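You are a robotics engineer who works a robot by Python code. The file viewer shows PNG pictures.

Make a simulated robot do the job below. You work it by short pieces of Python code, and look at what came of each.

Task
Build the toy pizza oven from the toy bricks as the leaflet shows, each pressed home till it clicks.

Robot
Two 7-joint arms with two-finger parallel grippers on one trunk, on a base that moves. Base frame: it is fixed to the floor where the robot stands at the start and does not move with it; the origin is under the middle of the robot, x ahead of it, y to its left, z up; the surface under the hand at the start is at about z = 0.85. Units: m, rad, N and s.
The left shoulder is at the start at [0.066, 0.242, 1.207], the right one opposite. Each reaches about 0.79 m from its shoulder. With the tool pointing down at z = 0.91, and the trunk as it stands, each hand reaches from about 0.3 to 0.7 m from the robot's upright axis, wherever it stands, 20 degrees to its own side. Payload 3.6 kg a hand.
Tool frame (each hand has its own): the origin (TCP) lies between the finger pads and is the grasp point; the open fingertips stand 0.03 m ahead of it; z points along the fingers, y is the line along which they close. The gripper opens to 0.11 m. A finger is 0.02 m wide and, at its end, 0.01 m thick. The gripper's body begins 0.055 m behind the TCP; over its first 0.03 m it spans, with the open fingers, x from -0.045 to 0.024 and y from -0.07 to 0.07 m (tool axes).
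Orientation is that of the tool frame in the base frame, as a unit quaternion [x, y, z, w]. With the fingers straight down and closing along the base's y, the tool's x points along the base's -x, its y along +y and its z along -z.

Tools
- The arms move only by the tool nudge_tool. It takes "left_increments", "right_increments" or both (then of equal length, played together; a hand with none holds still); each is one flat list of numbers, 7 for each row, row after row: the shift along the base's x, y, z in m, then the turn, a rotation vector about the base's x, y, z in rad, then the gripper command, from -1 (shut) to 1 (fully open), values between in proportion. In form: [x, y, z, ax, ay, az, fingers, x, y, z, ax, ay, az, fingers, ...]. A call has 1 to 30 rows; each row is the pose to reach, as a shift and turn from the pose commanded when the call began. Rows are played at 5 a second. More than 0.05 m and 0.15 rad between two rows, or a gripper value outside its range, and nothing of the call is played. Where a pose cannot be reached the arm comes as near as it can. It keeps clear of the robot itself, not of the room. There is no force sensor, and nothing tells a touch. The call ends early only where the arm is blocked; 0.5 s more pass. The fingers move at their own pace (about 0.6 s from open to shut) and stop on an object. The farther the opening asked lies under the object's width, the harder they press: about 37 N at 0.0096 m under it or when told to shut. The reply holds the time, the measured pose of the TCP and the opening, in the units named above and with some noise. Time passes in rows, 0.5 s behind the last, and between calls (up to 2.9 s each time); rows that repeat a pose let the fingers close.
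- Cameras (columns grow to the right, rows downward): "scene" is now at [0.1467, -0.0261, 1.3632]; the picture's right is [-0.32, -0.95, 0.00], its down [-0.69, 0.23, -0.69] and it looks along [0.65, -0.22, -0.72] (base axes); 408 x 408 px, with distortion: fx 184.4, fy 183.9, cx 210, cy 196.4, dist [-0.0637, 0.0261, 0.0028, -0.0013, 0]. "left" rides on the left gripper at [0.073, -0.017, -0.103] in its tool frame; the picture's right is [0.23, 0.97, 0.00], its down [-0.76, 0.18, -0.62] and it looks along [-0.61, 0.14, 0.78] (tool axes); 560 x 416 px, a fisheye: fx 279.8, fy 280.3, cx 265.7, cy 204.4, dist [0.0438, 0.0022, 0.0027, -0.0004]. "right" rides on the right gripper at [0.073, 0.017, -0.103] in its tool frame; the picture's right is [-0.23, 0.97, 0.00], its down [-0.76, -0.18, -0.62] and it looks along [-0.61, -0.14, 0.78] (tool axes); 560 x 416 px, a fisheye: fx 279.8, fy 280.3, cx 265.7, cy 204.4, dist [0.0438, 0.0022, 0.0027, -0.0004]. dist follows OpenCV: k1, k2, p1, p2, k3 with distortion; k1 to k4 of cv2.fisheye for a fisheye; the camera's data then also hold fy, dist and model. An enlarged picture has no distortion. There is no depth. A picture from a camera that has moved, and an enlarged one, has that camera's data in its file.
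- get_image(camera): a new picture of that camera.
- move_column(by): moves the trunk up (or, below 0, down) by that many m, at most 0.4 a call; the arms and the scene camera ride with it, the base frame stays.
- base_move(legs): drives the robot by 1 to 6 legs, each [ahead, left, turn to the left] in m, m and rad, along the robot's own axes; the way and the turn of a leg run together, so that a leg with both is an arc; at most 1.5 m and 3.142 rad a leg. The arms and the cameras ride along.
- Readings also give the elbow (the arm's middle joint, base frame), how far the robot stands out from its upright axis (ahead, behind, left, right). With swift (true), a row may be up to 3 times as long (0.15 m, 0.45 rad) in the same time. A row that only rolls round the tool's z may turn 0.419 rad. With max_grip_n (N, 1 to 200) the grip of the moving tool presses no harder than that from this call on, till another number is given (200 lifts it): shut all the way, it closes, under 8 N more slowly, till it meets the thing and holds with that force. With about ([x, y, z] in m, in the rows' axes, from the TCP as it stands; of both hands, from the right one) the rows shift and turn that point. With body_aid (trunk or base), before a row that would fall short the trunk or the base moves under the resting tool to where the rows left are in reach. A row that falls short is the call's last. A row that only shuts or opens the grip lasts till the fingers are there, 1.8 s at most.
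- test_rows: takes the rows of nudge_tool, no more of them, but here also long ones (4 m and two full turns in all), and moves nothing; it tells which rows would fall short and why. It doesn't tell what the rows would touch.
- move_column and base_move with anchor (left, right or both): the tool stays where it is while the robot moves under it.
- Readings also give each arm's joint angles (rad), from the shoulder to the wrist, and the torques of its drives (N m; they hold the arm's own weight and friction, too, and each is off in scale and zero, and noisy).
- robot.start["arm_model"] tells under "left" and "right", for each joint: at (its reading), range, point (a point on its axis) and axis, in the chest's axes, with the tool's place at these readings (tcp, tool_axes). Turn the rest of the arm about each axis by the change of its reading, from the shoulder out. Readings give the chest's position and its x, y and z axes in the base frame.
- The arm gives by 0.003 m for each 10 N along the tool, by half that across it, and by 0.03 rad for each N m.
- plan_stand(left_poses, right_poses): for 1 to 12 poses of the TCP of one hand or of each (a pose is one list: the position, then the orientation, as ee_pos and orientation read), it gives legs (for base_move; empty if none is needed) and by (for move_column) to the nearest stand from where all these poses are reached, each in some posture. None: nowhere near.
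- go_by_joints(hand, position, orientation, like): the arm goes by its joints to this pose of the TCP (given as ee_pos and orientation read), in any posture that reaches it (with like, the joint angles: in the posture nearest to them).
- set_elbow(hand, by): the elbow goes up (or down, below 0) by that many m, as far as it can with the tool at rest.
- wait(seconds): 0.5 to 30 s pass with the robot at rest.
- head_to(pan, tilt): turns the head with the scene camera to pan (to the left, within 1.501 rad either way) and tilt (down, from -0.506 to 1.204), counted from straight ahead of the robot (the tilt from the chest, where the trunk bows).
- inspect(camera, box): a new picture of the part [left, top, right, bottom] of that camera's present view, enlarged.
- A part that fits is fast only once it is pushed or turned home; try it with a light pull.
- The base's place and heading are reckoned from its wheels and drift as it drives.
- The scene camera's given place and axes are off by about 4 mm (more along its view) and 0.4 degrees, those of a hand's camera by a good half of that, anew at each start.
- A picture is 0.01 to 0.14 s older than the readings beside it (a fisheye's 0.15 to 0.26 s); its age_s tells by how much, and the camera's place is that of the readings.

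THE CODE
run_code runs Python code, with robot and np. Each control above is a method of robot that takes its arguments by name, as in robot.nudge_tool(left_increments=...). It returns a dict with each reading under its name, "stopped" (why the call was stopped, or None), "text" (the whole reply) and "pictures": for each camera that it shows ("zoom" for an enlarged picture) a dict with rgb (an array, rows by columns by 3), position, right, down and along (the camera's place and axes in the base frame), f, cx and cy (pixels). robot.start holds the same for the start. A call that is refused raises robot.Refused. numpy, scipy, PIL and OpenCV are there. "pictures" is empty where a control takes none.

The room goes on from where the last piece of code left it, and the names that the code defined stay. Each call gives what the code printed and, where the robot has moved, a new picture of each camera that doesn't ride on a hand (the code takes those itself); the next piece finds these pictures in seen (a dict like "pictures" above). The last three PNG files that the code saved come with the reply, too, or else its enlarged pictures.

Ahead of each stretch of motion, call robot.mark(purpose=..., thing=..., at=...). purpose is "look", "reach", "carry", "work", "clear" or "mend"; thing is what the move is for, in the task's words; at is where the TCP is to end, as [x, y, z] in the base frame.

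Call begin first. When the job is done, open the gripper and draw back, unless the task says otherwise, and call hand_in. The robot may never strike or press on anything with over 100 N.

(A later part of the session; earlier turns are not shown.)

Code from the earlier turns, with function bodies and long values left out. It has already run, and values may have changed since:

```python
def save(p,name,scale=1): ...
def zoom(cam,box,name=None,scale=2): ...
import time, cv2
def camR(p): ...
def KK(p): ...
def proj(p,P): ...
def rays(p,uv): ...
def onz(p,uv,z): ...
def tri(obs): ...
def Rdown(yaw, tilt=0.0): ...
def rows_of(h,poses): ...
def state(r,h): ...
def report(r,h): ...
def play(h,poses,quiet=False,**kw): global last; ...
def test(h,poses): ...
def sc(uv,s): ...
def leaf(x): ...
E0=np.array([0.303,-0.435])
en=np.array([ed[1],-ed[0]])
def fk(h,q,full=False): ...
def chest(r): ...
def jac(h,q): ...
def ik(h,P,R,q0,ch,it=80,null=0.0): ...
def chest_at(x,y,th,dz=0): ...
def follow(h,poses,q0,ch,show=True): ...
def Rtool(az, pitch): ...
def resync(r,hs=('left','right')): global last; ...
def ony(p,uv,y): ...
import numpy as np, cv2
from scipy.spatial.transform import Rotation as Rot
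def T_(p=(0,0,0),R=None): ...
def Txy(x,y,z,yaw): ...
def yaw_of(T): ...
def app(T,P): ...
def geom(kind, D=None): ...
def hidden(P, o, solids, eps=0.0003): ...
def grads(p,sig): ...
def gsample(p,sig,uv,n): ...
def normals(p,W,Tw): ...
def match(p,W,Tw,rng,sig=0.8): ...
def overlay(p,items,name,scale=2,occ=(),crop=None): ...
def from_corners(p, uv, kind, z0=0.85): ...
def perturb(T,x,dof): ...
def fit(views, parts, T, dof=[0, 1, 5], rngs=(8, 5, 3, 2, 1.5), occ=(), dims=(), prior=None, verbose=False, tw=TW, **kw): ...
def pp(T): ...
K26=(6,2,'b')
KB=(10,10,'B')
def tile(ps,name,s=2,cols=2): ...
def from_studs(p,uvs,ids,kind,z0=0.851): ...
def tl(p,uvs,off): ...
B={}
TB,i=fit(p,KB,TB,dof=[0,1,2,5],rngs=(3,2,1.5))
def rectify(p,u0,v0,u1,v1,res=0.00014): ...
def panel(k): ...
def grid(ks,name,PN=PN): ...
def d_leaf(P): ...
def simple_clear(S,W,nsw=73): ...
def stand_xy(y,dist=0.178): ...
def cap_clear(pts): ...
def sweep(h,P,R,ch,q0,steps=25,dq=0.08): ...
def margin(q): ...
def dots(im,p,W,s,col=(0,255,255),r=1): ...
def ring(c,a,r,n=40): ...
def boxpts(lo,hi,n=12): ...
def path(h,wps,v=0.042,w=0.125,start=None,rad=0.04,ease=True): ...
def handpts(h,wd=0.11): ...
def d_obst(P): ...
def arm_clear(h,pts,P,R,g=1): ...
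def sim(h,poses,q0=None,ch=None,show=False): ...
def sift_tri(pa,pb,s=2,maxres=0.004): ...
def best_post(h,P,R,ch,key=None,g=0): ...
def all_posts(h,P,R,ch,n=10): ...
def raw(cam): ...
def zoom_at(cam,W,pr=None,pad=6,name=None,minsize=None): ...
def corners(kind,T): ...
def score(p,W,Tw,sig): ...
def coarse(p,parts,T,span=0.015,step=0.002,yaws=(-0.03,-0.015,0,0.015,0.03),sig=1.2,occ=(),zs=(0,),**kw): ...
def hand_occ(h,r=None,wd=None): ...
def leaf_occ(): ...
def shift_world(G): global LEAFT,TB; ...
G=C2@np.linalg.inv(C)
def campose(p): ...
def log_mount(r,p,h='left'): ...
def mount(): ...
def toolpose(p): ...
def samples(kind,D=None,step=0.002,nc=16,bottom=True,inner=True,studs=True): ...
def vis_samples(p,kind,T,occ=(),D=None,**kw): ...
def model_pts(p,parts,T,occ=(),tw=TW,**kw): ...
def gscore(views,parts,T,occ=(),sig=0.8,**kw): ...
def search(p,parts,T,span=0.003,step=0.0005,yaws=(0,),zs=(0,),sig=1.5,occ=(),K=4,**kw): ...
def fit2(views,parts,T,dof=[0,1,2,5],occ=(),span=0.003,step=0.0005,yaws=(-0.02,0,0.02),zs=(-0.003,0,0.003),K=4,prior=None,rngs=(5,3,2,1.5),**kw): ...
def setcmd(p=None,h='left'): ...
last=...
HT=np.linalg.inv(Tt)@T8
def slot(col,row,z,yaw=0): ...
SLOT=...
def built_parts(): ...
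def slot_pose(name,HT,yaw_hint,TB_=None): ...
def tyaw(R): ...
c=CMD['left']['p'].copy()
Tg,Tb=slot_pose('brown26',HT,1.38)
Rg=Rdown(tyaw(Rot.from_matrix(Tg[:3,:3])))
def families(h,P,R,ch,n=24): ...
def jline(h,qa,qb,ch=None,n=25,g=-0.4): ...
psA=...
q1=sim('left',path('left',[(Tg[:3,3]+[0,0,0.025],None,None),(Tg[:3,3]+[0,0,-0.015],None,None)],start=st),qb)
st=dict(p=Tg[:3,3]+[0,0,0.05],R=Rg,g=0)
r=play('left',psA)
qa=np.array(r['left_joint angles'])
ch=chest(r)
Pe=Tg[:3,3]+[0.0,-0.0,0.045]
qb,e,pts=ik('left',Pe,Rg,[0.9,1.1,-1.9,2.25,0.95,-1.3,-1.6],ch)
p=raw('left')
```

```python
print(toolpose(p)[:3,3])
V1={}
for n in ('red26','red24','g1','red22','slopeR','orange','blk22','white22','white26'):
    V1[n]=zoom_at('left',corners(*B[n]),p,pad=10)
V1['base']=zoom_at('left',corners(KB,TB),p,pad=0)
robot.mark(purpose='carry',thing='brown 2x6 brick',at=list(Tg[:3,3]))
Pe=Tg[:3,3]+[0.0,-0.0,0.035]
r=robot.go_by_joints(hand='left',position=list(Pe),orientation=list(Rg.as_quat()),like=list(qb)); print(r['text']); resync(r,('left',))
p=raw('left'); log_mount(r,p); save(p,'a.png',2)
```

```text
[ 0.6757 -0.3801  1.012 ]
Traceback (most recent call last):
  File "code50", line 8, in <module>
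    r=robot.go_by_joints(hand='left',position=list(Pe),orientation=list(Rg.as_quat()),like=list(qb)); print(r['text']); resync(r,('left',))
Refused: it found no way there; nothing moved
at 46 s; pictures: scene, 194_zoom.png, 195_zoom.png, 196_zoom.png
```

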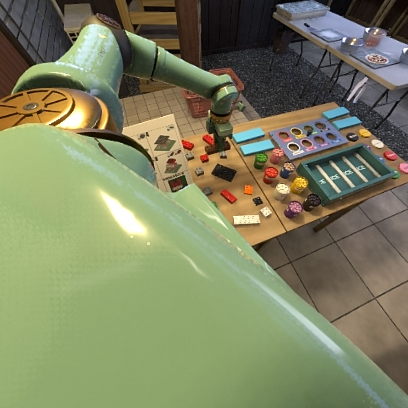

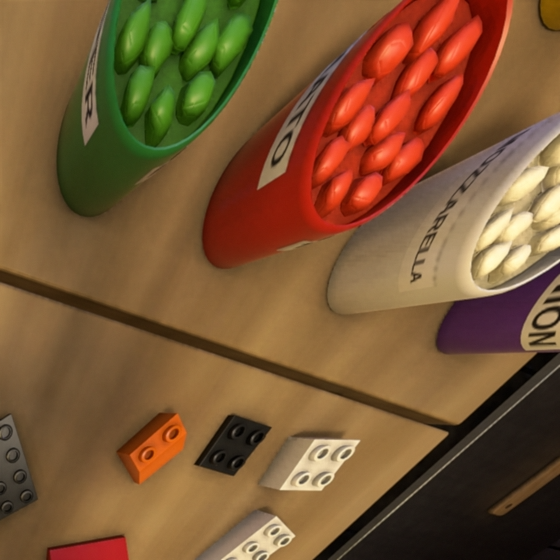

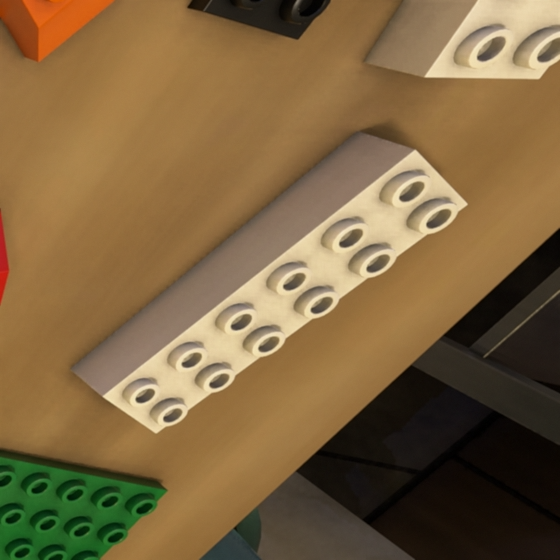

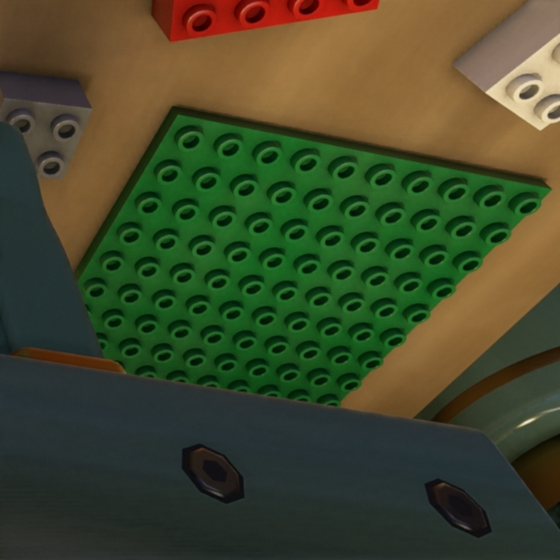

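```python
def jdev(qa,qb):
    L=jline('left',qa,qb,n=21); A,Bp=L[0][0],L[-1][0]; d=Bp-A
    dev=max(np.linalg.norm(P-(A+d*np.clip((P-A)@d/(d@d+1e-9),0,1))) for P,_,_ in L)
    return round(dev,3),round(min(P[2] for P,_,_ in L)-min(A[2],Bp[2]),3),round(min(c_[0] for _,_,c_ in L),3)
print(jdev(qa,qb))
for Pe in ([0.475,-0.175,0.93],[0.49,-0.21,0.95],[0.51,-0.26,0.96],[0.54,-0.31,0.96],[0.50,-0.32,0.96]):
    f=sweep('left',Pe,Rg,ch,[1.2,1.15,-2.09,2.3,1.15,-1.3,-1.69],steps=8,dq=0.15)
    for q,pts in f[::3]: print(Pe,q.round(2),jdev(qa,q))
```

```text
(np.float64(0.184), np.float64(-0.001), np.float64(0.091))
[0.475, -0.175, 0.93] [ 1.41  0.95 -2.52  2.35  0.87 -1.16 -1.35] (np.float64(0.178), np.float64(-0.0), np.float64(0.091))
[0.475, -0.175, 0.93] [ 1.18  1.08 -2.23  2.35  0.95 -1.28 -1.49] (np.float64(0.179), np.float64(-0.0), np.float64(0.091))
[0.475, -0.175, 0.93] [ 0.9   1.15 -1.91  2.35  0.99 -1.39 -1.59] (np.float64(0.183), np.float64(-0.001), np.float64(0.091))
[0.475, -0.175, 0.93] [ 0.62  1.17 -1.59  2.35  1.02 -1.47 -1.67] (np.float64(0.188), np.float64(-0.001), np.float64(0.085))
[0.475, -0.175, 0.93] [ 0.33  1.15 -1.27  2.35  1.05 -1.56 -1.74] (np.float64(0.197), np.float64(-0.001), np.float64(0.075))
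[0.49, -0.21, 0.95] [ 1.53  1.   -2.49  2.33  1.05 -1.12 -1.53] (np.float64(0.181), np.float64(0.0), np.float64(0.091))
[0.49, -0.21, 0.95] [ 1.29  1.12 -2.19  2.33  1.11 -1.27 -1.63] (np.float64(0.184), np.float64(0.0), np.float64(0.091))
[0.49, -0.21, 0.95] [ 1.01  1.18 -1.87  2.33  1.15 -1.38 -1.7 ] (np.float64(0.188), np.float64(0.0), np.float64(0.091))
[0.49, -0.21, 0.95] [ 0.72  1.19 -1.55  2.33  1.18 -1.48 -1.76] (np.float64(0.194), np.float64(-0.0), np.float64(0.091))
[0.49, -0.21, 0.95] [ 0.43  1.17 -1.22  2.33  1.21 -1.59 -1.81] (np.float64(0.204), np.float64(-0.001), np.float64(0.081))
[0.51, -0.26, 0.96] [ 1.7   0.95 -2.55  2.21  1.22 -0.99 -1.73] (np.float64(0.182), np.float64(0.0), np.float64(0.091))
[0.51, -0.26, 0.96] [ 1.47  1.08 -2.26  2.21  1.28 -1.17 -1.8 ] (np.float64(0.187), np.float64(0.0), np.float64(0.091))
[0.51, -0.26, 0.96] [ 1.2   1.15 -1.94  2.21  1.32 -1.32 -1.85] (np.float64(0.192), np.float64(0.0), np.float64(0.091))
[0.51, -0.26, 0.96] [ 0.92  1.17 -1.61  2.21  1.34 -1.44 -1.88] (np.float64(0.198), np.float64(0.0), np.float64(0.091))
[0.51, -0.26, 0.96] [ 0.64  1.16 -1.29  2.21  1.36 -1.56 -1.91] (np.float64(0.207), np.float64(0.0), np.float64(0.089))
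[0.54, -0.31, 0.96] [ 1.74  0.93 -2.54  2.02  1.43 -0.9  -2.  ] (np.float64(0.178), np.float64(0.0), np.float64(0.091))
[0.54, -0.31, 0.96] [ 1.52  1.05 -2.24  2.02  1.45 -1.11 -2.03] (np.float64(0.186), np.float64(0.0), np.float64(0.091))
[0.54, -0.31, 0.96] [ 1.27  1.12 -1.91  2.02  1.46 -1.27 -2.05] (np.float64(0.193), np.float64(0.0), np.float64(0.091))
[0.54, -0.31, 0.96] [ 1.    1.14 -1.58  2.02  1.47 -1.41 -2.07] (np.float64(0.2), np.float64(0.0), np.float64(0.091))
[0.54, -0.31, 0.96] [ 0.72  1.12 -1.25  2.02  1.47 -1.54 -2.09] (np.float64(0.211), np.float64(0.0), np.float64(0.085))
[0.5, -0.32, 0.96] [ 1.71  0.8  -2.5   2.03  1.42 -0.91 -1.86] (np.float64(0.174), np.float64(0.0), np.float64(0.091))
[0.5, -0.32, 0.96] [ 1.5   0.93 -2.21  2.03  1.45 -1.14 -1.9 ] (np.float64(0.186), np.float64(0.0), np.float64(0.091))
[0.5, -0.32, 0.96] [ 1.26  1.01 -1.89  2.03  1.46 -1.32 -1.92] (np.float64(0.196), np.float64(0.0), np.float64(0.091))
[0.5, -0.32, 0.96] [ 0.99  1.03 -1.57  2.03  1.47 -1.49 -1.94] (np.float64(0.206), np.float64(0.0), np.float64(0.091))
[0.5, -0.32, 0.96] [ 0.73  1.01 -1.25  2.03  1.47 -1.65 -1.96] (np.float64(0.219), np.float64(0.0), np.float64(0.081))
at 46 s; pictures: none, as the robot has not moved
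```

```python
ok=False
for Pe,seed in (([0.48,-0.19,0.95],[1.3,1.1,-2.25,2.35,1.0,-1.25,-1.5]),([0.51,-0.26,0.975],[1.5,1.08,-2.26,2.21,1.28,-1.17,-1.8]),([0.55,-0.33,0.99],[1.55,1.05,-2.24,2.02,1.45,-1.11,-2.03])):
    qb,e,pts=ik('left',Pe,Rg,seed,ch); print(Pe,qb.round(2),jdev(qa,qb))
    try:
        r=robot.go_by_joints(hand='left',position=list(map(float,Pe)),orientation=list(map(float,Rg.as_quat())),like=list(map(float,qb))); ok=True; break
    except robot.Refused as ex: print(ex)
if ok:
    print(r['text']); resync(r,('left',)); p=raw('left'); log_mount(r,p); save(p,'a.png',2)
```

```text
[0.48, -0.19, 0.95] [ 1.3   1.09 -2.27  2.38  1.04 -1.28 -1.53] (np.float64(0.184), np.float64(-0.001), np.float64(0.091))
it found no way there; nothing moved
[0.51, -0.26, 0.975] [ 1.52  1.1  -2.27  2.24  1.32 -1.2  -1.8 ] (np.float64(0.19), np.float64(0.0), np.float64(0.091))
it found no way there; nothing moved
[0.55, -0.33, 0.99] [ 1.62  1.07 -2.23  2.01  1.58 -1.16 -2.11] (np.float64(0.189), np.float64(0.0), np.float64(0.091))
it found no way there; nothing moved
at 46 s; pictures: scene
```

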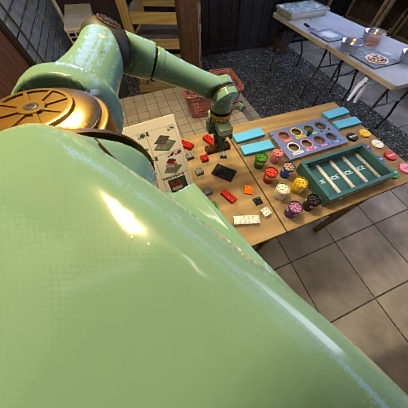

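```python
p=raw('left'); zk=zoom('left',[420,180,560,360],'a.png',2)
bx,by,bth=last['robot x, y, heading']; Rb=Txy(bx,by,0,bth)
def in_robot(p,uv,ylat):
    Ti=np.linalg.inv(Rb); o=app(Ti,p['position']); d=rays(p,uv)@Ti[:3,:3].T; return o+d*((ylat-o[1])/d[:,1])[:,None]
for yl in (0,0.08): print(yl,in_robot(p,sc([[900,535],[975,430],[1015,500],[960,520],[990,600],[1050,640],[1100,612],[975,690]],2),yl))
```

```text
0 [[-0.0651  0.      0.7309]
 [ 0.1387  0.      0.7598]
 [ 0.1266 -0.      0.8476]
 [ 0.0453  0.      0.8013]
 [ 0.0244  0.      0.893 ]
 [ 0.0724  0.      0.9708]
 [ 0.1391 -0.      0.9853]
 [-0.0616 -0.      0.9548]]
0.08 [[0.039  0.08   0.8032]
 [0.2044 0.08   0.8266]
 [0.1946 0.08   0.8979]
 [0.1286 0.08   0.8603]
 [0.1117 0.08   0.9348]
 [0.1506 0.08   0.998 ]
 [0.2048 0.08   1.0097]
 [0.0418 0.08   0.985 ]]
at 46 s; pictures: a.png
```

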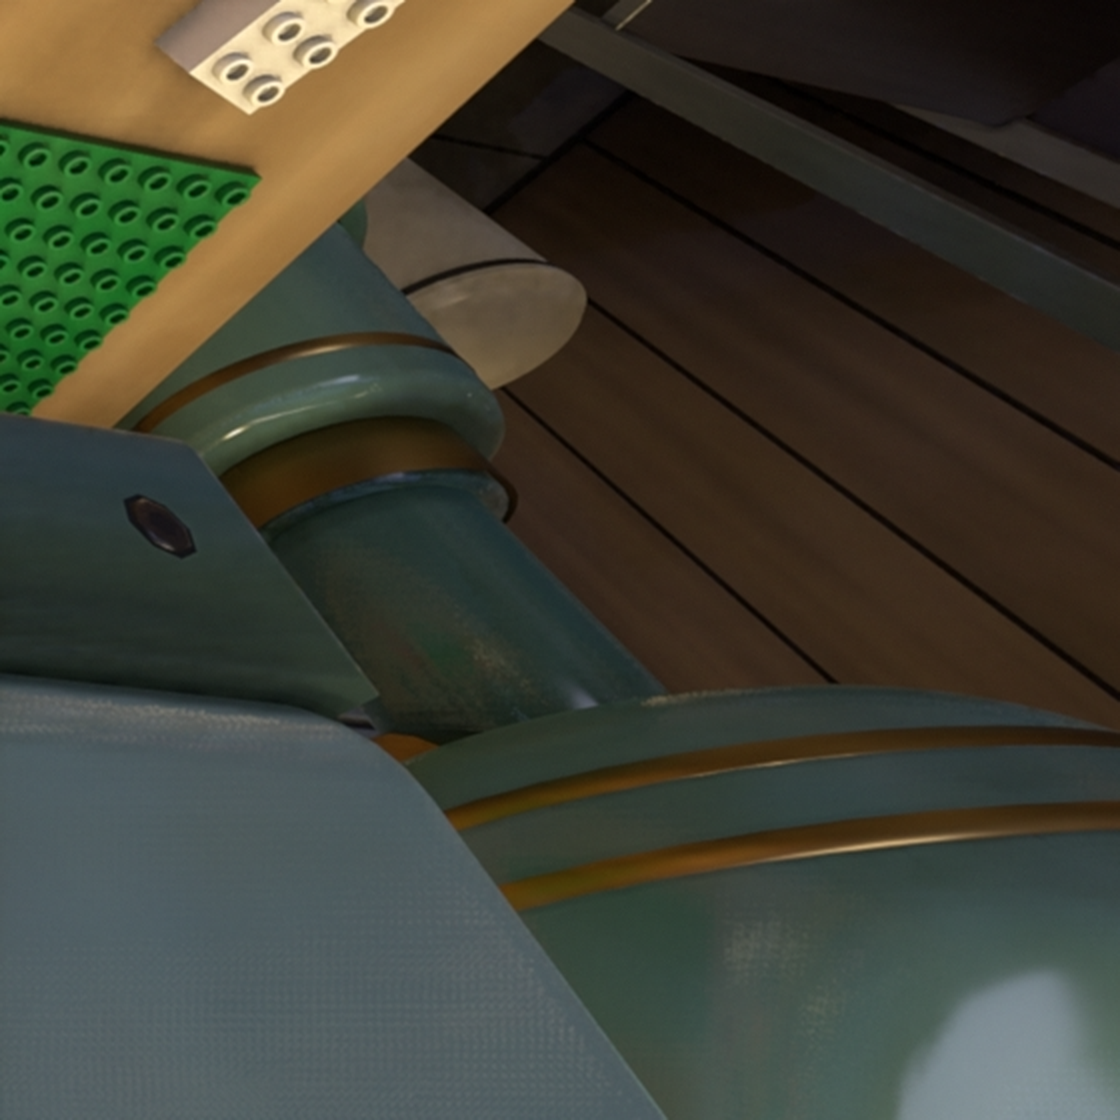

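```python
def chest_at(x,y,th,dz=0):
    Rz=Rot.from_rotvec([0,0,th]).as_matrix(); s=min(max(dz,0)/0.15,1.4)
    return np.array([x,y,0])+Rz@np.array([0.0455-0.0325*s,0,1.2112+dz]),Rz@Rot.from_rotvec([0,0.127-0.09*s,0]).as_matrix()
def edge_dist(x,y):
    q=app(np.linalg.inv(GW),[x,y,0])[:2]; return float((E0-q)@en)
GW=G.copy(); print('edge',edge_dist(bx,by))
setcmd()
Ph=np.array([0.50,-0.22,0.955])
psB=path('left',[(Ph,Rg,None)]); q=sim('left',psB)
M=(0.18,-0.06,0.2,0.09); print('edge M',edge_dist(*M[:2]))
for s in np.linspace(0,1,7):
    q,e,pts=ik('left',Ph,Rg,q,chest_at(bx+(M[0]-bx)*s,by+(M[1]-by)*s,bth+(M[2]-bth)*s,0.15)); print(q.round(2),round(e,4),pts[3].round(2))
chM=chest_at(*M); q,e,pts=ik('left',Ph,Rg,q,chM); print(q.round(2),e)
qL=sim('left',path('left',[(Tg[:3,3]+[0,0,-0.015],None,None)],start=dict(p=Ph,R=Rg,g=-1)),q,chM)
# right arm
qR=np.array(last['right_joint angles']); P_,Rm_=fk('right',qR); st=dict(p=chM[0]+chM[1]@P_,R=Rot.from_matrix(chM[1]@Rm_),g=1); print(st['p'],tyaw(st['R']))
for n,sl in (('g4','gFL'),('g3','gFR'),('g2','gBL'),('g1','gBR')):
    P=B[n][1][:3,3]+[0,0,0.038]; y0=yaw_of(B[n][1])
    for yw in [y0+k*np.pi/2 for k in range(-3,3)]:
        if not -4.9<yw<0: continue
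        print(n,round(yw,2),end=' '); q1=sim('right',path('right',[(P+[0,-0.03,0.09],Rdown(yw),0),(P,None,None)],start=st),qR,chM)
    S_=(TB@SLOT[sl][1])[:3,3]+[0,0,0.038]
    for yw in (-0.19,-3.33):
        print('   ',sl,round(yw,2),end=' '); q1=sim('right',path('right',[(S_+[0,0,0.05],Rdown(-1.7),0),(S_+[0,0,0.03],Rdown(yw),0),(S_,None,None)],start=st),qR,chM)
```

```text
edge 0.16816614977328234
7 rows; least clearance (np.float64(0.057), 'hand', array([ 0.6  , -0.311,  0.987])) joint margin 0.19 ik err 0.0000 end q [ 1.3   1.15 -2.16  2.31 -2.68  1.26  0.73] elbow [ 0.727 -0.128  1.3  ]
edge M 0.17610342771187307
[ 1.3   1.14 -2.16  2.31 -2.68  1.27  0.74] 0.0 [ 0.73 -0.13  1.3 ]
[ 1.36  0.83 -2.1   2.14 -2.51  1.29  0.54] 0.0 [ 0.71 -0.08  1.29]
[ 1.39  0.53 -2.06  1.93 -2.36  1.29  0.32] 0.0 [ 0.68 -0.04  1.29]
[ 1.4   0.24 -2.04  1.7  -2.23  1.3   0.08] 0.0 [0.63 0.   1.28]
[ 1.38 -0.04 -2.03  1.45 -2.13  1.31 -0.18] 0.0 [0.57 0.03 1.28]
[ 1.34 -0.33 -2.04  1.18 -2.05  1.33 -0.47] 0.0 [0.5  0.04 1.27]
[ 0.88 -0.4  -1.56  1.1  -2.86  1.77 -0.99] 0.0535 [0.38 0.08 1.16]
[ 1.16 -0.4  -1.67  1.23 -2.56  1.78 -0.81] 0.023230682955745718
4 rows; least clearance (np.float64(0.111), 'hand', array([ 0.475, -0.175,  0.877])) joint margin 0.00 ik err 0.0105 end q [ 0.93 -0.32 -1.67  1.24 -2.82  1.8  -0.9 ] elbow [0.411 0.104 1.109]
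[ 0.5563 -0.3387  1.1804] -0.8917740347750346
g4 -4.82 22 rows; least clearance (np.float64(0.013), 'hand', array([ 0.587, -0.279,  0.889])) joint margin 0.00 ik err 0.0190 end q [-1.15  2.57  0.2   2.02 -2.08  0.43 -3.  ] elbow [ 0.559 -0.398  1.363]
g4 -3.25 22 rows; least clearance (np.float64(0.025), 'hand', array([ 0.587, -0.279,  0.889])) joint margin 0.00 ik err 0.0185 end q [-1.15  2.57  0.21  2.   -1.99  0.43  1.62] elbow [ 0.559 -0.398  1.363]
g4 -1.68 10 rows; least clearance (np.float64(0.024), 'hand', array([ 0.587, -0.279,  0.889])) joint margin 0.00 ik err 0.0185 end q [-1.15  2.57  0.21  2.   -1.99  0.43  0.05] elbow [ 0.559 -0.398  1.363]
g4 -0.11 10 rows; least clearance (np.float64(0.025), 'hand', array([ 0.587, -0.279,  0.889])) joint margin 0.00 ik err 0.0185 end q [-1.15  2.57  0.21  2.   -1.99  0.43 -1.52] elbow [ 0.559 -0.398  1.363]
    gFL -0.19 21 rows; least clearance (np.float64(0.15), 'hand', array([ 0.548, -0.324,  1.163])) joint margin 0.00 ik err 0.0990 end q [-1.15  2.57  0.44  2.43 -2.41  0.65 -0.93] elbow [ 0.56  -0.392  1.366]
    gFL -3.33 23 rows; least clearance (np.float64(0.15), 'hand', array([ 0.547, -0.324,  1.163])) joint margin 0.00 ik err 0.0990 end q [-1.15  2.57  0.44  2.43 -2.41  0.65  2.21] elbow [ 0.56  -0.392  1.366]
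g3 -4.78 22 rows; least clearance (np.float64(0.006), 'hand', array([ 0.694, -0.3  ,  0.889])) joint margin 0.00 ik err 0.0964 end q [-1.15  2.57  0.17  1.81 -2.09  0.29 -3.  ] elbow [ 0.559 -0.399  1.363]
g3 -3.21 22 rows; least clearance (np.float64(-0.002), 'hand', array([ 0.694, -0.318,  0.942])) joint margin 0.00 ik err 0.0367 end q [-1.15  2.57  0.23  1.69 -1.28  0.44  0.81] elbow [ 0.559 -0.397  1.363]
g3 -1.64 10 rows; least clearance (np.float64(-0.003), 'hand', array([ 0.694, -0.305,  0.903])) joint margin 0.00 ik err 0.0367 end q [-1.15  2.57  0.23  1.69 -1.28  0.44 -0.76] elbow [ 0.559 -0.397  1.363]
g3 -0.07 10 rows; least clearance (np.float64(-0.001), 'hand', array([ 0.694, -0.305,  0.904])) joint margin 0.00 ik err 0.0367 end q [-1.15  2.57  0.23  1.69 -1.28  0.44 -2.33] elbow [ 0.559 -0.397  1.363]
    gFR -0.19 20 rows; least clearance (np.float64(0.151), 'hand', array([ 0.546, -0.328,  1.162])) joint margin 0.00 ik err 0.0714 end q [-1.15  2.57  0.28  2.47 -2.61  0.66 -0.81] elbow [ 0.56  -0.396  1.364]
    gFR -3.33 22 rows; least clearance (np.float64(0.151), 'hand', array([ 0.546, -0.327,  1.161])) joint margin 0.00 ik err 0.0714 end q [-1.15  2.57  0.28  2.47 -2.61  0.66  2.33] elbow [ 0.56  -0.396  1.364]
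g2 -3.67 25 rows; least clearance (np.float64(0.111), 'hand', array([ 0.721, -0.442,  0.889])) joint margin 0.00 ik err 0.0365 end q [-1.15  2.53 -0.07  1.45 -0.46  0.38  0.36] elbow [ 0.543 -0.436  1.354]
g2 -2.1 13 rows; least clearance (np.float64(0.1), 'hand', array([ 0.681, -0.44 ,  1.028])) joint margin 0.00 ik err 0.0384 end q [-1.15  2.43  0.05  1.44 -0.83  0.45 -0.96] elbow [ 0.551 -0.419  1.358]
g2 -0.53 11 rows; least clearance (np.float64(0.122), 'hand', array([ 0.721, -0.442,  0.889])) joint margin 0.00 ik err 0.0370 end q [-1.15  2.44  0.03  1.44 -0.78  0.44 -2.57] elbow [ 0.552 -0.417  1.359]
    gBL -0.19 20 rows; least clearance (np.float64(0.082), 'hand', array([ 0.529, -0.153,  0.936])) joint margin 0.00 ik err 0.0732 end q [-1.15  2.57  0.45  2.22 -2.16  0.61 -1.21] elbow [ 0.561 -0.392  1.367]
    gBL -3.33 22 rows; least clearance (np.float64(0.071), 'hand', array([ 0.529, -0.153,  0.893])) joint margin 0.00 ik err 0.0732 end q [-1.15  2.57  0.45  2.22 -2.16  0.61  1.93] elbow [ 0.561 -0.392  1.367]
g1 -4.82 22 rows; least clearance (np.float64(0.016), 'hand', array([ 0.791, -0.312,  0.905])) joint margin 0.00 ik err 0.2050 end q [-1.15  2.45  0.11  1.46 -1.76  0.25 -3.  ] elbow [ 0.556 -0.406  1.361]
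g1 -3.25 22 rows; least clearance (np.float64(0.008), 'hand', array([ 0.758, -0.337,  1.007])) joint margin 0.00 ik err 0.0783 end q [-1.15  2.57  0.25  1.48 -1.03  0.49  0.53] elbow [ 0.559 -0.397  1.364]
g1 -1.68 11 rows; least clearance (np.float64(-0.002), 'hand', array([ 0.756, -0.337,  1.009])) joint margin 0.00 ik err 0.0783 end q [-1.15  2.57  0.25  1.48 -1.03  0.49 -1.04] elbow [ 0.559 -0.397  1.364]
g1 -0.11 11 rows; least clearance (np.float64(0.009), 'hand', array([ 0.756, -0.337,  1.009])) joint margin 0.00 ik err 0.0783 end q [-1.15  2.57  0.25  1.48 -1.03  0.49 -2.62] elbow [ 0.559 -0.397  1.364]
    gBR -0.19 19 rows; least clearance (np.float64(0.086), 'hand', array([ 0.517, -0.216,  0.937])) joint margin 0.00 ik err 0.0427 end q [-1.15  2.57  0.32  2.24 -2.31  0.59 -1.1 ] elbow [ 0.56  -0.395  1.365]
    gBR -3.33 21 rows; least clearance (np.float64(0.075), 'hand', array([ 0.517, -0.216,  0.893])) joint margin 0.00 ik err 0.0427 end q [-1.15  2.57  0.32  2.24 -2.31  0.59  2.04] elbow [ 0.56  -0.395  1.365]
at 46 s; pictures: none, as the robot has not moved
```

```python
def jdev2(qa,qb):
    cp,cR=chest(last); S=np.linspace(0,1,21); L=[fk('left',qa+(qb-qa)*s) for s in S]; P=np.array([cp+cR@l[0] for l in L])
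    tilt=max(np.arccos(-(cR@l[1])[2,2].clip(-1,1)) for l in L)
    d=P[-1]-P[0]; dv=max(np.linalg.norm(p_-(P[0]+d*np.clip((p_-P[0])@d/(d@d+1e-9),0,1))) for p_ in P)
    return round(float(dv),3),round(float(np.linalg.norm(P-(P[0]+np.outer(S,d)),axis=1).max()),3),round(float(tilt),2)
ch=chest(last); print(jdev2(qa,qb))
for Ps in ([0.66,-0.37,0.95],[0.60,-0.33,0.95],[0.55,-0.30,0.95]):
    qs=sim('left',path('left',[(Ps,Rg,None)]))
    fa=[f for f in sweep('left',Ps,Rg,ch,qs,steps=12,dq=0.1) if margin(f[0])>0.08]; qh=min(fa,key=lambda f:abs(f[0][5]))[0]
    for Pe in ([0.475,-0.175,0.93],[0.52,-0.25,0.94]):
        fb=[f for f in sweep('left',Pe,Rg,ch,[1.2,1.15,-2.09,2.3,1.15,-1.3,-1.69],steps=12,dq=0.1) if margin(f[0])>0.08]; qe=min(fb,key=lambda f:abs(f[0][5]))[0]
        print(Ps,Pe,qh.round(2),qe.round(2),jdev2(qs,qe),jdev2(qh,qe))
for y in (0.02,0.05,0.08):
    chP=chest_at(bx+0.165*(y-by),y,bth,0.15); q,e,pts=ik('left',Ph+[0.165*(y-by),y-by,0],Rg,[1.3,1.15,-2.16,2.31,-2.68,1.26,0.73],chP)
    print(y,end=' '); sim('left',path('left',[(Tg[:3,3]+[0,0,0.03],None,None),(Tg[:3,3]+[0,0,-0.015],None,None)],start=dict(p=Ph+[0.165*(y-by),y-by,0],R=Rg,g=-1)),q,chP)
```

```text
(0.189, 0.192, 1.02)
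3 rows; least clearance (np.float64(0.083), 'hand', array([ 0.66, -0.37,  0.95])) joint margin 0.53 ik err 0.0000 end q [ 1.4   1.11 -2.03  1.57 -1.98  1.09 -0.08] elbow [ 0.722 -0.148  1.315]
[0.66, -0.37, 0.95] [0.475, -0.175, 0.93] [ 1.67  1.   -2.45  1.57 -1.75  0.87 -0.01] [ 1.37  0.98 -2.46  2.35  0.89 -1.19 -1.38] (0.168, 0.17, 0.85) (0.143, 0.143, 0.74)
[0.66, -0.37, 0.95] [0.52, -0.25, 0.94] [ 1.67  1.   -2.45  1.57 -1.75  0.87 -0.01] [ 1.57  1.01 -2.48  2.17  1.17 -1.   -1.76] (0.166, 0.168, 0.85) (0.141, 0.141, 0.74)
4 rows; least clearance (np.float64(0.059), 'hand', array([ 0.6 , -0.33,  0.95])) joint margin 0.50 ik err 0.0000 end q [ 1.4   1.14 -2.07  1.84 -2.19  1.11  0.21] elbow [ 0.726 -0.138  1.316]
[0.6, -0.33, 0.95] [0.475, -0.175, 0.93] [ 1.69  1.03 -2.48  1.84 -2.03  0.89  0.35] [ 1.37  0.98 -2.46  2.35  0.89 -1.19 -1.38] (0.17, 0.174, 0.91) (0.149, 0.151, 0.81)
[0.6, -0.33, 0.95] [0.52, -0.25, 0.94] [ 1.69  1.03 -2.48  1.84 -2.03  0.89  0.35] [ 1.57  1.01 -2.48  2.17  1.17 -1.   -1.76] (0.166, 0.169, 0.89) (0.145, 0.146, 0.79)
5 rows; least clearance (np.float64(0.066), 'hand', array([ 0.594, -0.328,  0.972])) joint margin 0.47 ik err 0.0000 end q [ 1.38  1.12 -2.09  2.02 -2.36  1.15  0.44] elbow [ 0.723 -0.143  1.31 ]
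[0.55, -0.3, 0.95] [0.475, -0.175, 0.93] [ 1.63  1.02 -2.42  2.02 -2.26  0.97  0.59] [ 1.37  0.98 -2.46  2.35  0.89 -1.19 -1.38] (0.176, 0.178, 0.96) (0.16, 0.161, 0.88)
[0.55, -0.3, 0.95] [0.52, -0.25, 0.94] [ 1.63  1.02 -2.42  2.02 -2.26  0.97  0.59] [ 1.57  1.01 -2.48  2.17  1.17 -1.   -1.76] (0.171, 0.172, 0.92) (0.154, 0.155, 0.84)
0.02 4 rows; least clearance (np.float64(0.097), 'elb', array([ 0.475, -0.175,  0.877])) joint margin 0.07 ik err 0.0000 end q [ 1.09  0.92 -2.14  2.09 -2.79  1.17  0.92] elbow [ 0.699 -0.124  1.243]
0.05 4 rows; least clearance (np.float64(0.102), 'elb', array([ 0.475, -0.175,  0.877])) joint margin 0.17 ik err 0.0000 end q [ 1.12  0.87 -2.11  2.02 -2.69  1.15  0.87] elbow [ 0.695 -0.11   1.244]
0.08 4 rows; least clearance (np.float64(0.107), 'elb', array([ 0.475, -0.175,  0.877])) joint margin 0.21 ik err 0.0000 end q [ 1.15  0.82 -2.08  1.94 -2.6   1.14  0.81] elbow [ 0.69  -0.095  1.244]
at 46 s; pictures: none, as the robot has not moved
```

```python
robot.mark(purpose='carry',thing='brown 2x6 brick',at=list(Tg[:3,3]))
ps=path('left',[([0.62,-0.355,0.955],Rg,None)]); sim('left',ps); r=play('left',ps); qa=np.array(r['left_joint angles']); print(qa); ch=chest(r)
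def try_joints(cands,R):
    global last
    for Pe,seed in cands:
        qb,e,pts=ik('left',Pe,R,seed,chest(last)); print(Pe,qb.round(2),jdev2(np.array(last['left_joint angles']),qb))
        try:
            r=robot.go_by_joints(hand='left',position=list(map(float,Pe)),orientation=list(map(float,R.as_quat())),like=list(map(float,qb)))
            print(r['text']); resync(r,('left',)); return r
        except robot.Refused as ex: print(ex)
r=try_joints([([0.475,-0.175,0.93],[1.3,1.02,-2.36,2.35,0.92,-1.22,-1.43]),([0.52,-0.26,0.955],[1.57,1.01,-2.42,2.17,1.17,-1.0,-1.76])],Rg)
p=raw('left'); save(p,'a.png',2)
```

```text
3 rows; least clearance (np.float64(0.076), 'hand', array([ 0.62 , -0.355,  0.955])) joint margin 0.52 ik err 0.0000 end q [ 1.42  1.12 -2.05  1.73 -2.09  1.11  0.09] elbow [ 0.723 -0.146  1.318]
left t 46.7 pos [ 0.6234 -0.3552  0.9538] err mm [ 3.4 -0.2 -1.2] rot err [ 0.0018  0.0041 -0.0016] w 0.0302 stopped None
[ 1.407  1.127 -2.033  1.73  -2.089  1.117  0.072]
[0.475, -0.175, 0.93] [ 1.29  1.03 -2.37  2.35  0.92 -1.23 -1.43] (0.171, 0.172, 0.91)
it found no way there; nothing moved
[0.52, -0.26, 0.955] [ 1.61  1.03 -2.45  2.18  1.25 -1.04 -1.8 ] (0.17, 0.173, 0.9)
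it found no way there; nothing moved
at 47 s; pictures: scene, a.png
```

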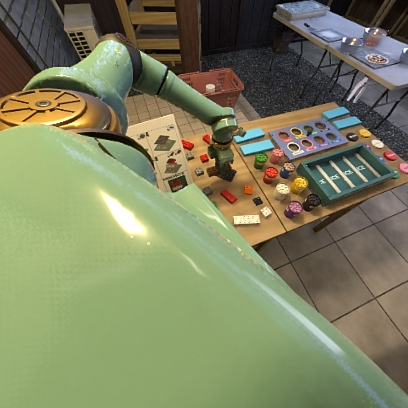

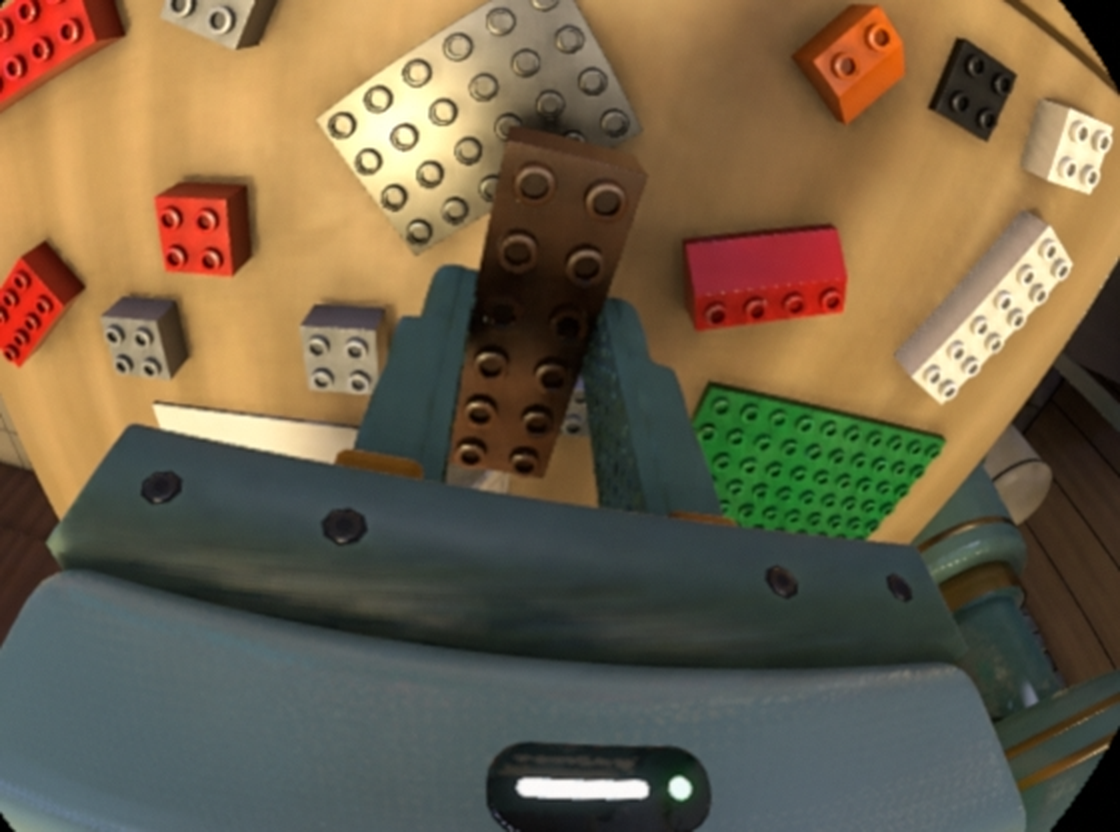

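```python
V2={n:zoom_at('left',corners(*B[n]),p,pad=10) for n in ('g3','g1','red22','slopeR','blkR')}
def slide(dx,dy,turn=0.0,**kw):
    bx,by,bth=last['robot x, y, heading']; c_,s_=np.cos(bth),np.sin(bth)
    legs=[[float(dx*c_+dy*s_),float(-dx*s_+dy*c_),0.0]] if abs(dx)+abs(dy)>0 else []
    if turn: legs.append([0.0,0.0,float(turn)])
    r=robot.base_move(legs=legs,**kw); resync(r); print('base',r['robot x, y, heading'],'t',r['t'],r['stopped'],'hand',r['left_ee_pos']); return r
setcmd(p)
d=np.array([0.012,0.075,0])
ps=path('left',[(Tg[:3,3]+[0,0,0.04]-d,Rg,None)]); sim('left',ps); r=play('left',ps)
r=slide(d[0],d[1])
p=raw('left'); log_mount(r,p); save(p,'a.png',2)
```

```text
6 rows; least clearance (np.float64(0.069), 'hand', array([ 0.571, -0.322,  0.947])) joint margin 0.21 ik err 0.0000 end q [ 1.24  0.96 -2.1   2.19 -2.66  1.27  0.81] elbow [ 0.698 -0.176  1.275]
left t 48.4 pos [ 0.4651 -0.2487  0.9314] err mm [ 1.9987  1.0807 -0.6366] rot err [ 0.0015  0.0013 -0.    ] w 0.0302 stopped None
base [0.2041, 0.0516, -1.444] t 49.8 None hand [0.4759, -0.1728, 0.933]
at 50 s; pictures: scene, a.png
```

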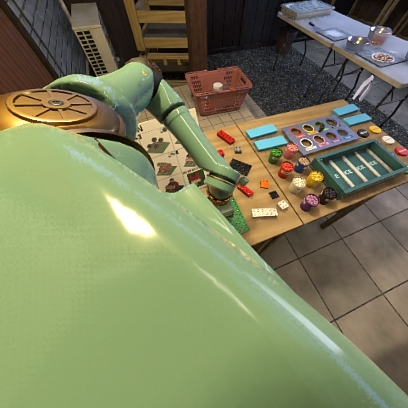

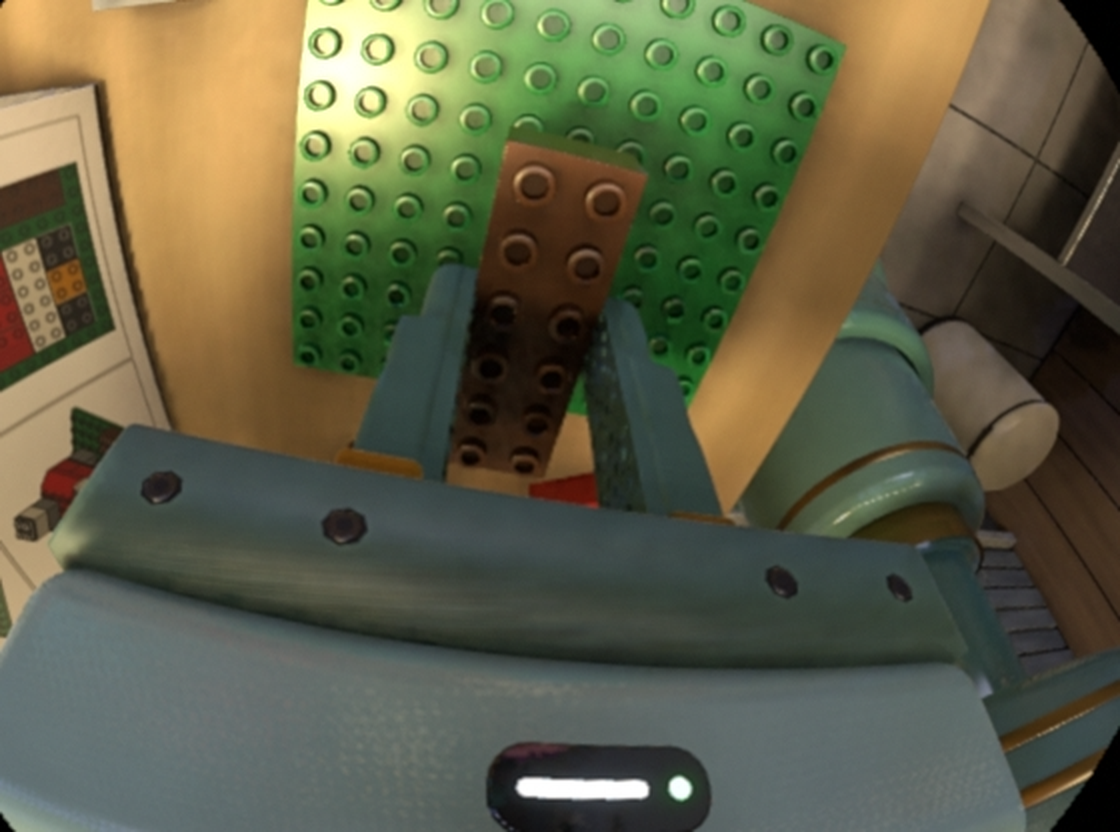

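```python
def hand_occ_T(Tt,w):
    out=[]
    for s in (1,-1):
        out.append(('box',Tt@T_((0,s*(w/2+0.0062),-0.0125)),np.array([0.0118,0.0072,0.044])))
        out.append(('box',Tt@T_((0,s*(w/2+0.009),-0.027)),np.array([0.0125,0.009,0.033])))
    out.append(('box',Tt@T_((-0.0105,0,-0.083)),np.array([0.036,0.072,0.031])))
    return out
ALL6=[0,1,2,3,4,5]
def see_held(kind,HT,p,span=0.0015,extra=(),zs=(-0.0015,0,0.0015)):
    Tt=toolpose(p); oc=hand_occ_T(Tt,last['left_gripper_width'])+list(extra); T=Tt@HT
    z=zoom_at('left',corners(kind,T),p,pad=8)
    T2,i=fit2(z,kind,T,dof=ALL6,occ=oc,span=span,step=0.0005,zs=zs,yaws=(-0.015,0,0.015),prior=[9,9,9,3,3,9])
    return np.linalg.inv(Tt)@T2,i,z
def see_build(p,held=None,span=0.002,dof=[0,1,2,5],around=None,parts=None,yaws=(-0.01,0,0.01),zs=(-0.002,0,0.002)):
    Tt=toolpose(p); oc=hand_occ_T(Tt,last['left_gripper_width'])+([(held[0],Tt@held[1])] if held else [])
    parts=parts or built_parts()
    z0=zoom('left',[130,0,400,270]); zs_=[z0]
    if around is not None: zs_.append(zoom_at('left',around,p,pad=25))
    T2,i=fit2(zs_,parts,TB,dof=dof,occ=oc,span=span,step=0.0005 if span<0.004 else 0.001,yaws=yaws,zs=zs,K=3,rngs=(4,2.5,1.5,1.5),nc=12)
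    return T2,i,zs_,oc
# base plate thickness from the oblique view
zv=V1['base']; Tv,i=fit2(zv,KB,TB,span=0.006,step=0.001,occ=hand_occ_T(toolpose(zv),0.03)); print(pp(Tv),i)
Tv2,i=fit(zv,KB,Tv,dof=ALL6,dims=['B','sh','sr'],rngs=(3,2,2,1.5),occ=hand_occ_T(toolpose(zv),0.03)); print(pp(Tv2),i); overlay(zv,[(KB,Tv)],'c.png',2)
HT,i,zh=see_held(K26,HT,p); print(HT,i)
t0=time.time(); T2,i,zs_,oc=see_build(p,(K26,HT),span=0.007,yaws=(-0.015,0,0.015),zs=(-0.003,0,0.003)); print(pp(TB),pp(T2),i,time.time()-t0)
T3,i=fit(zs_,built_parts(),T2,dof=ALL6,occ=oc,rngs=(3,2,1.5)); print(pp(T3),i)
overlay(zs_[0],[(KB,T3)],'a.png',2,occ=oc); overlay(zh,[(K26,toolpose(p)@HT)],'b.png',2);
```

```text
[0.4709 -0.1963 0.8538] yaw -1.7503 tilt [-0.0000 -0.0000] {'n': 2004, 'of': 2107, 'inl': 0.73, 'med': 0.39, 'score': 0.3347}
[0.4715 -0.1967 0.8549] yaw -1.7534 tilt [0.0035 -0.0061] {'n': 2015, 'of': 2078, 'inl': 0.83, 'med': 0.29, 'D': {'B': np.float64(3.31), 'sh': np.float64(4.04), 'sr': np.float64(4.55)}}
[[-1.     -0.0025  0.0018  0.0002]
 [-0.0025  1.      0.0018 -0.0008]
 [-0.0018  0.0018 -1.      0.0373]
 [ 0.      0.      0.      1.    ]] {'n': 412, 'of': 437, 'inl': 0.78, 'med': 0.36, 'score': 0.2534}
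[0.4727 -0.1909 0.8509] yaw -1.7610 tilt [-0.0000 -0.0000] [0.4760 -0.1915 0.8549] yaw -1.7597 tilt [-0.0000 -0.0000] {'n': 994, 'of': 1593, 'inl': 0.37, 'med': 0.58, 'score': 0.2425} 4.2366719245910645
[0.4758 -0.1914 0.8548] yaw -1.7600 tilt [-0.0113 -0.0069] {'n': 1327, 'of': 2079, 'inl': 0.38, 'med': 0.53}
at 50 s; pictures: c.png, a.png, b.png
```

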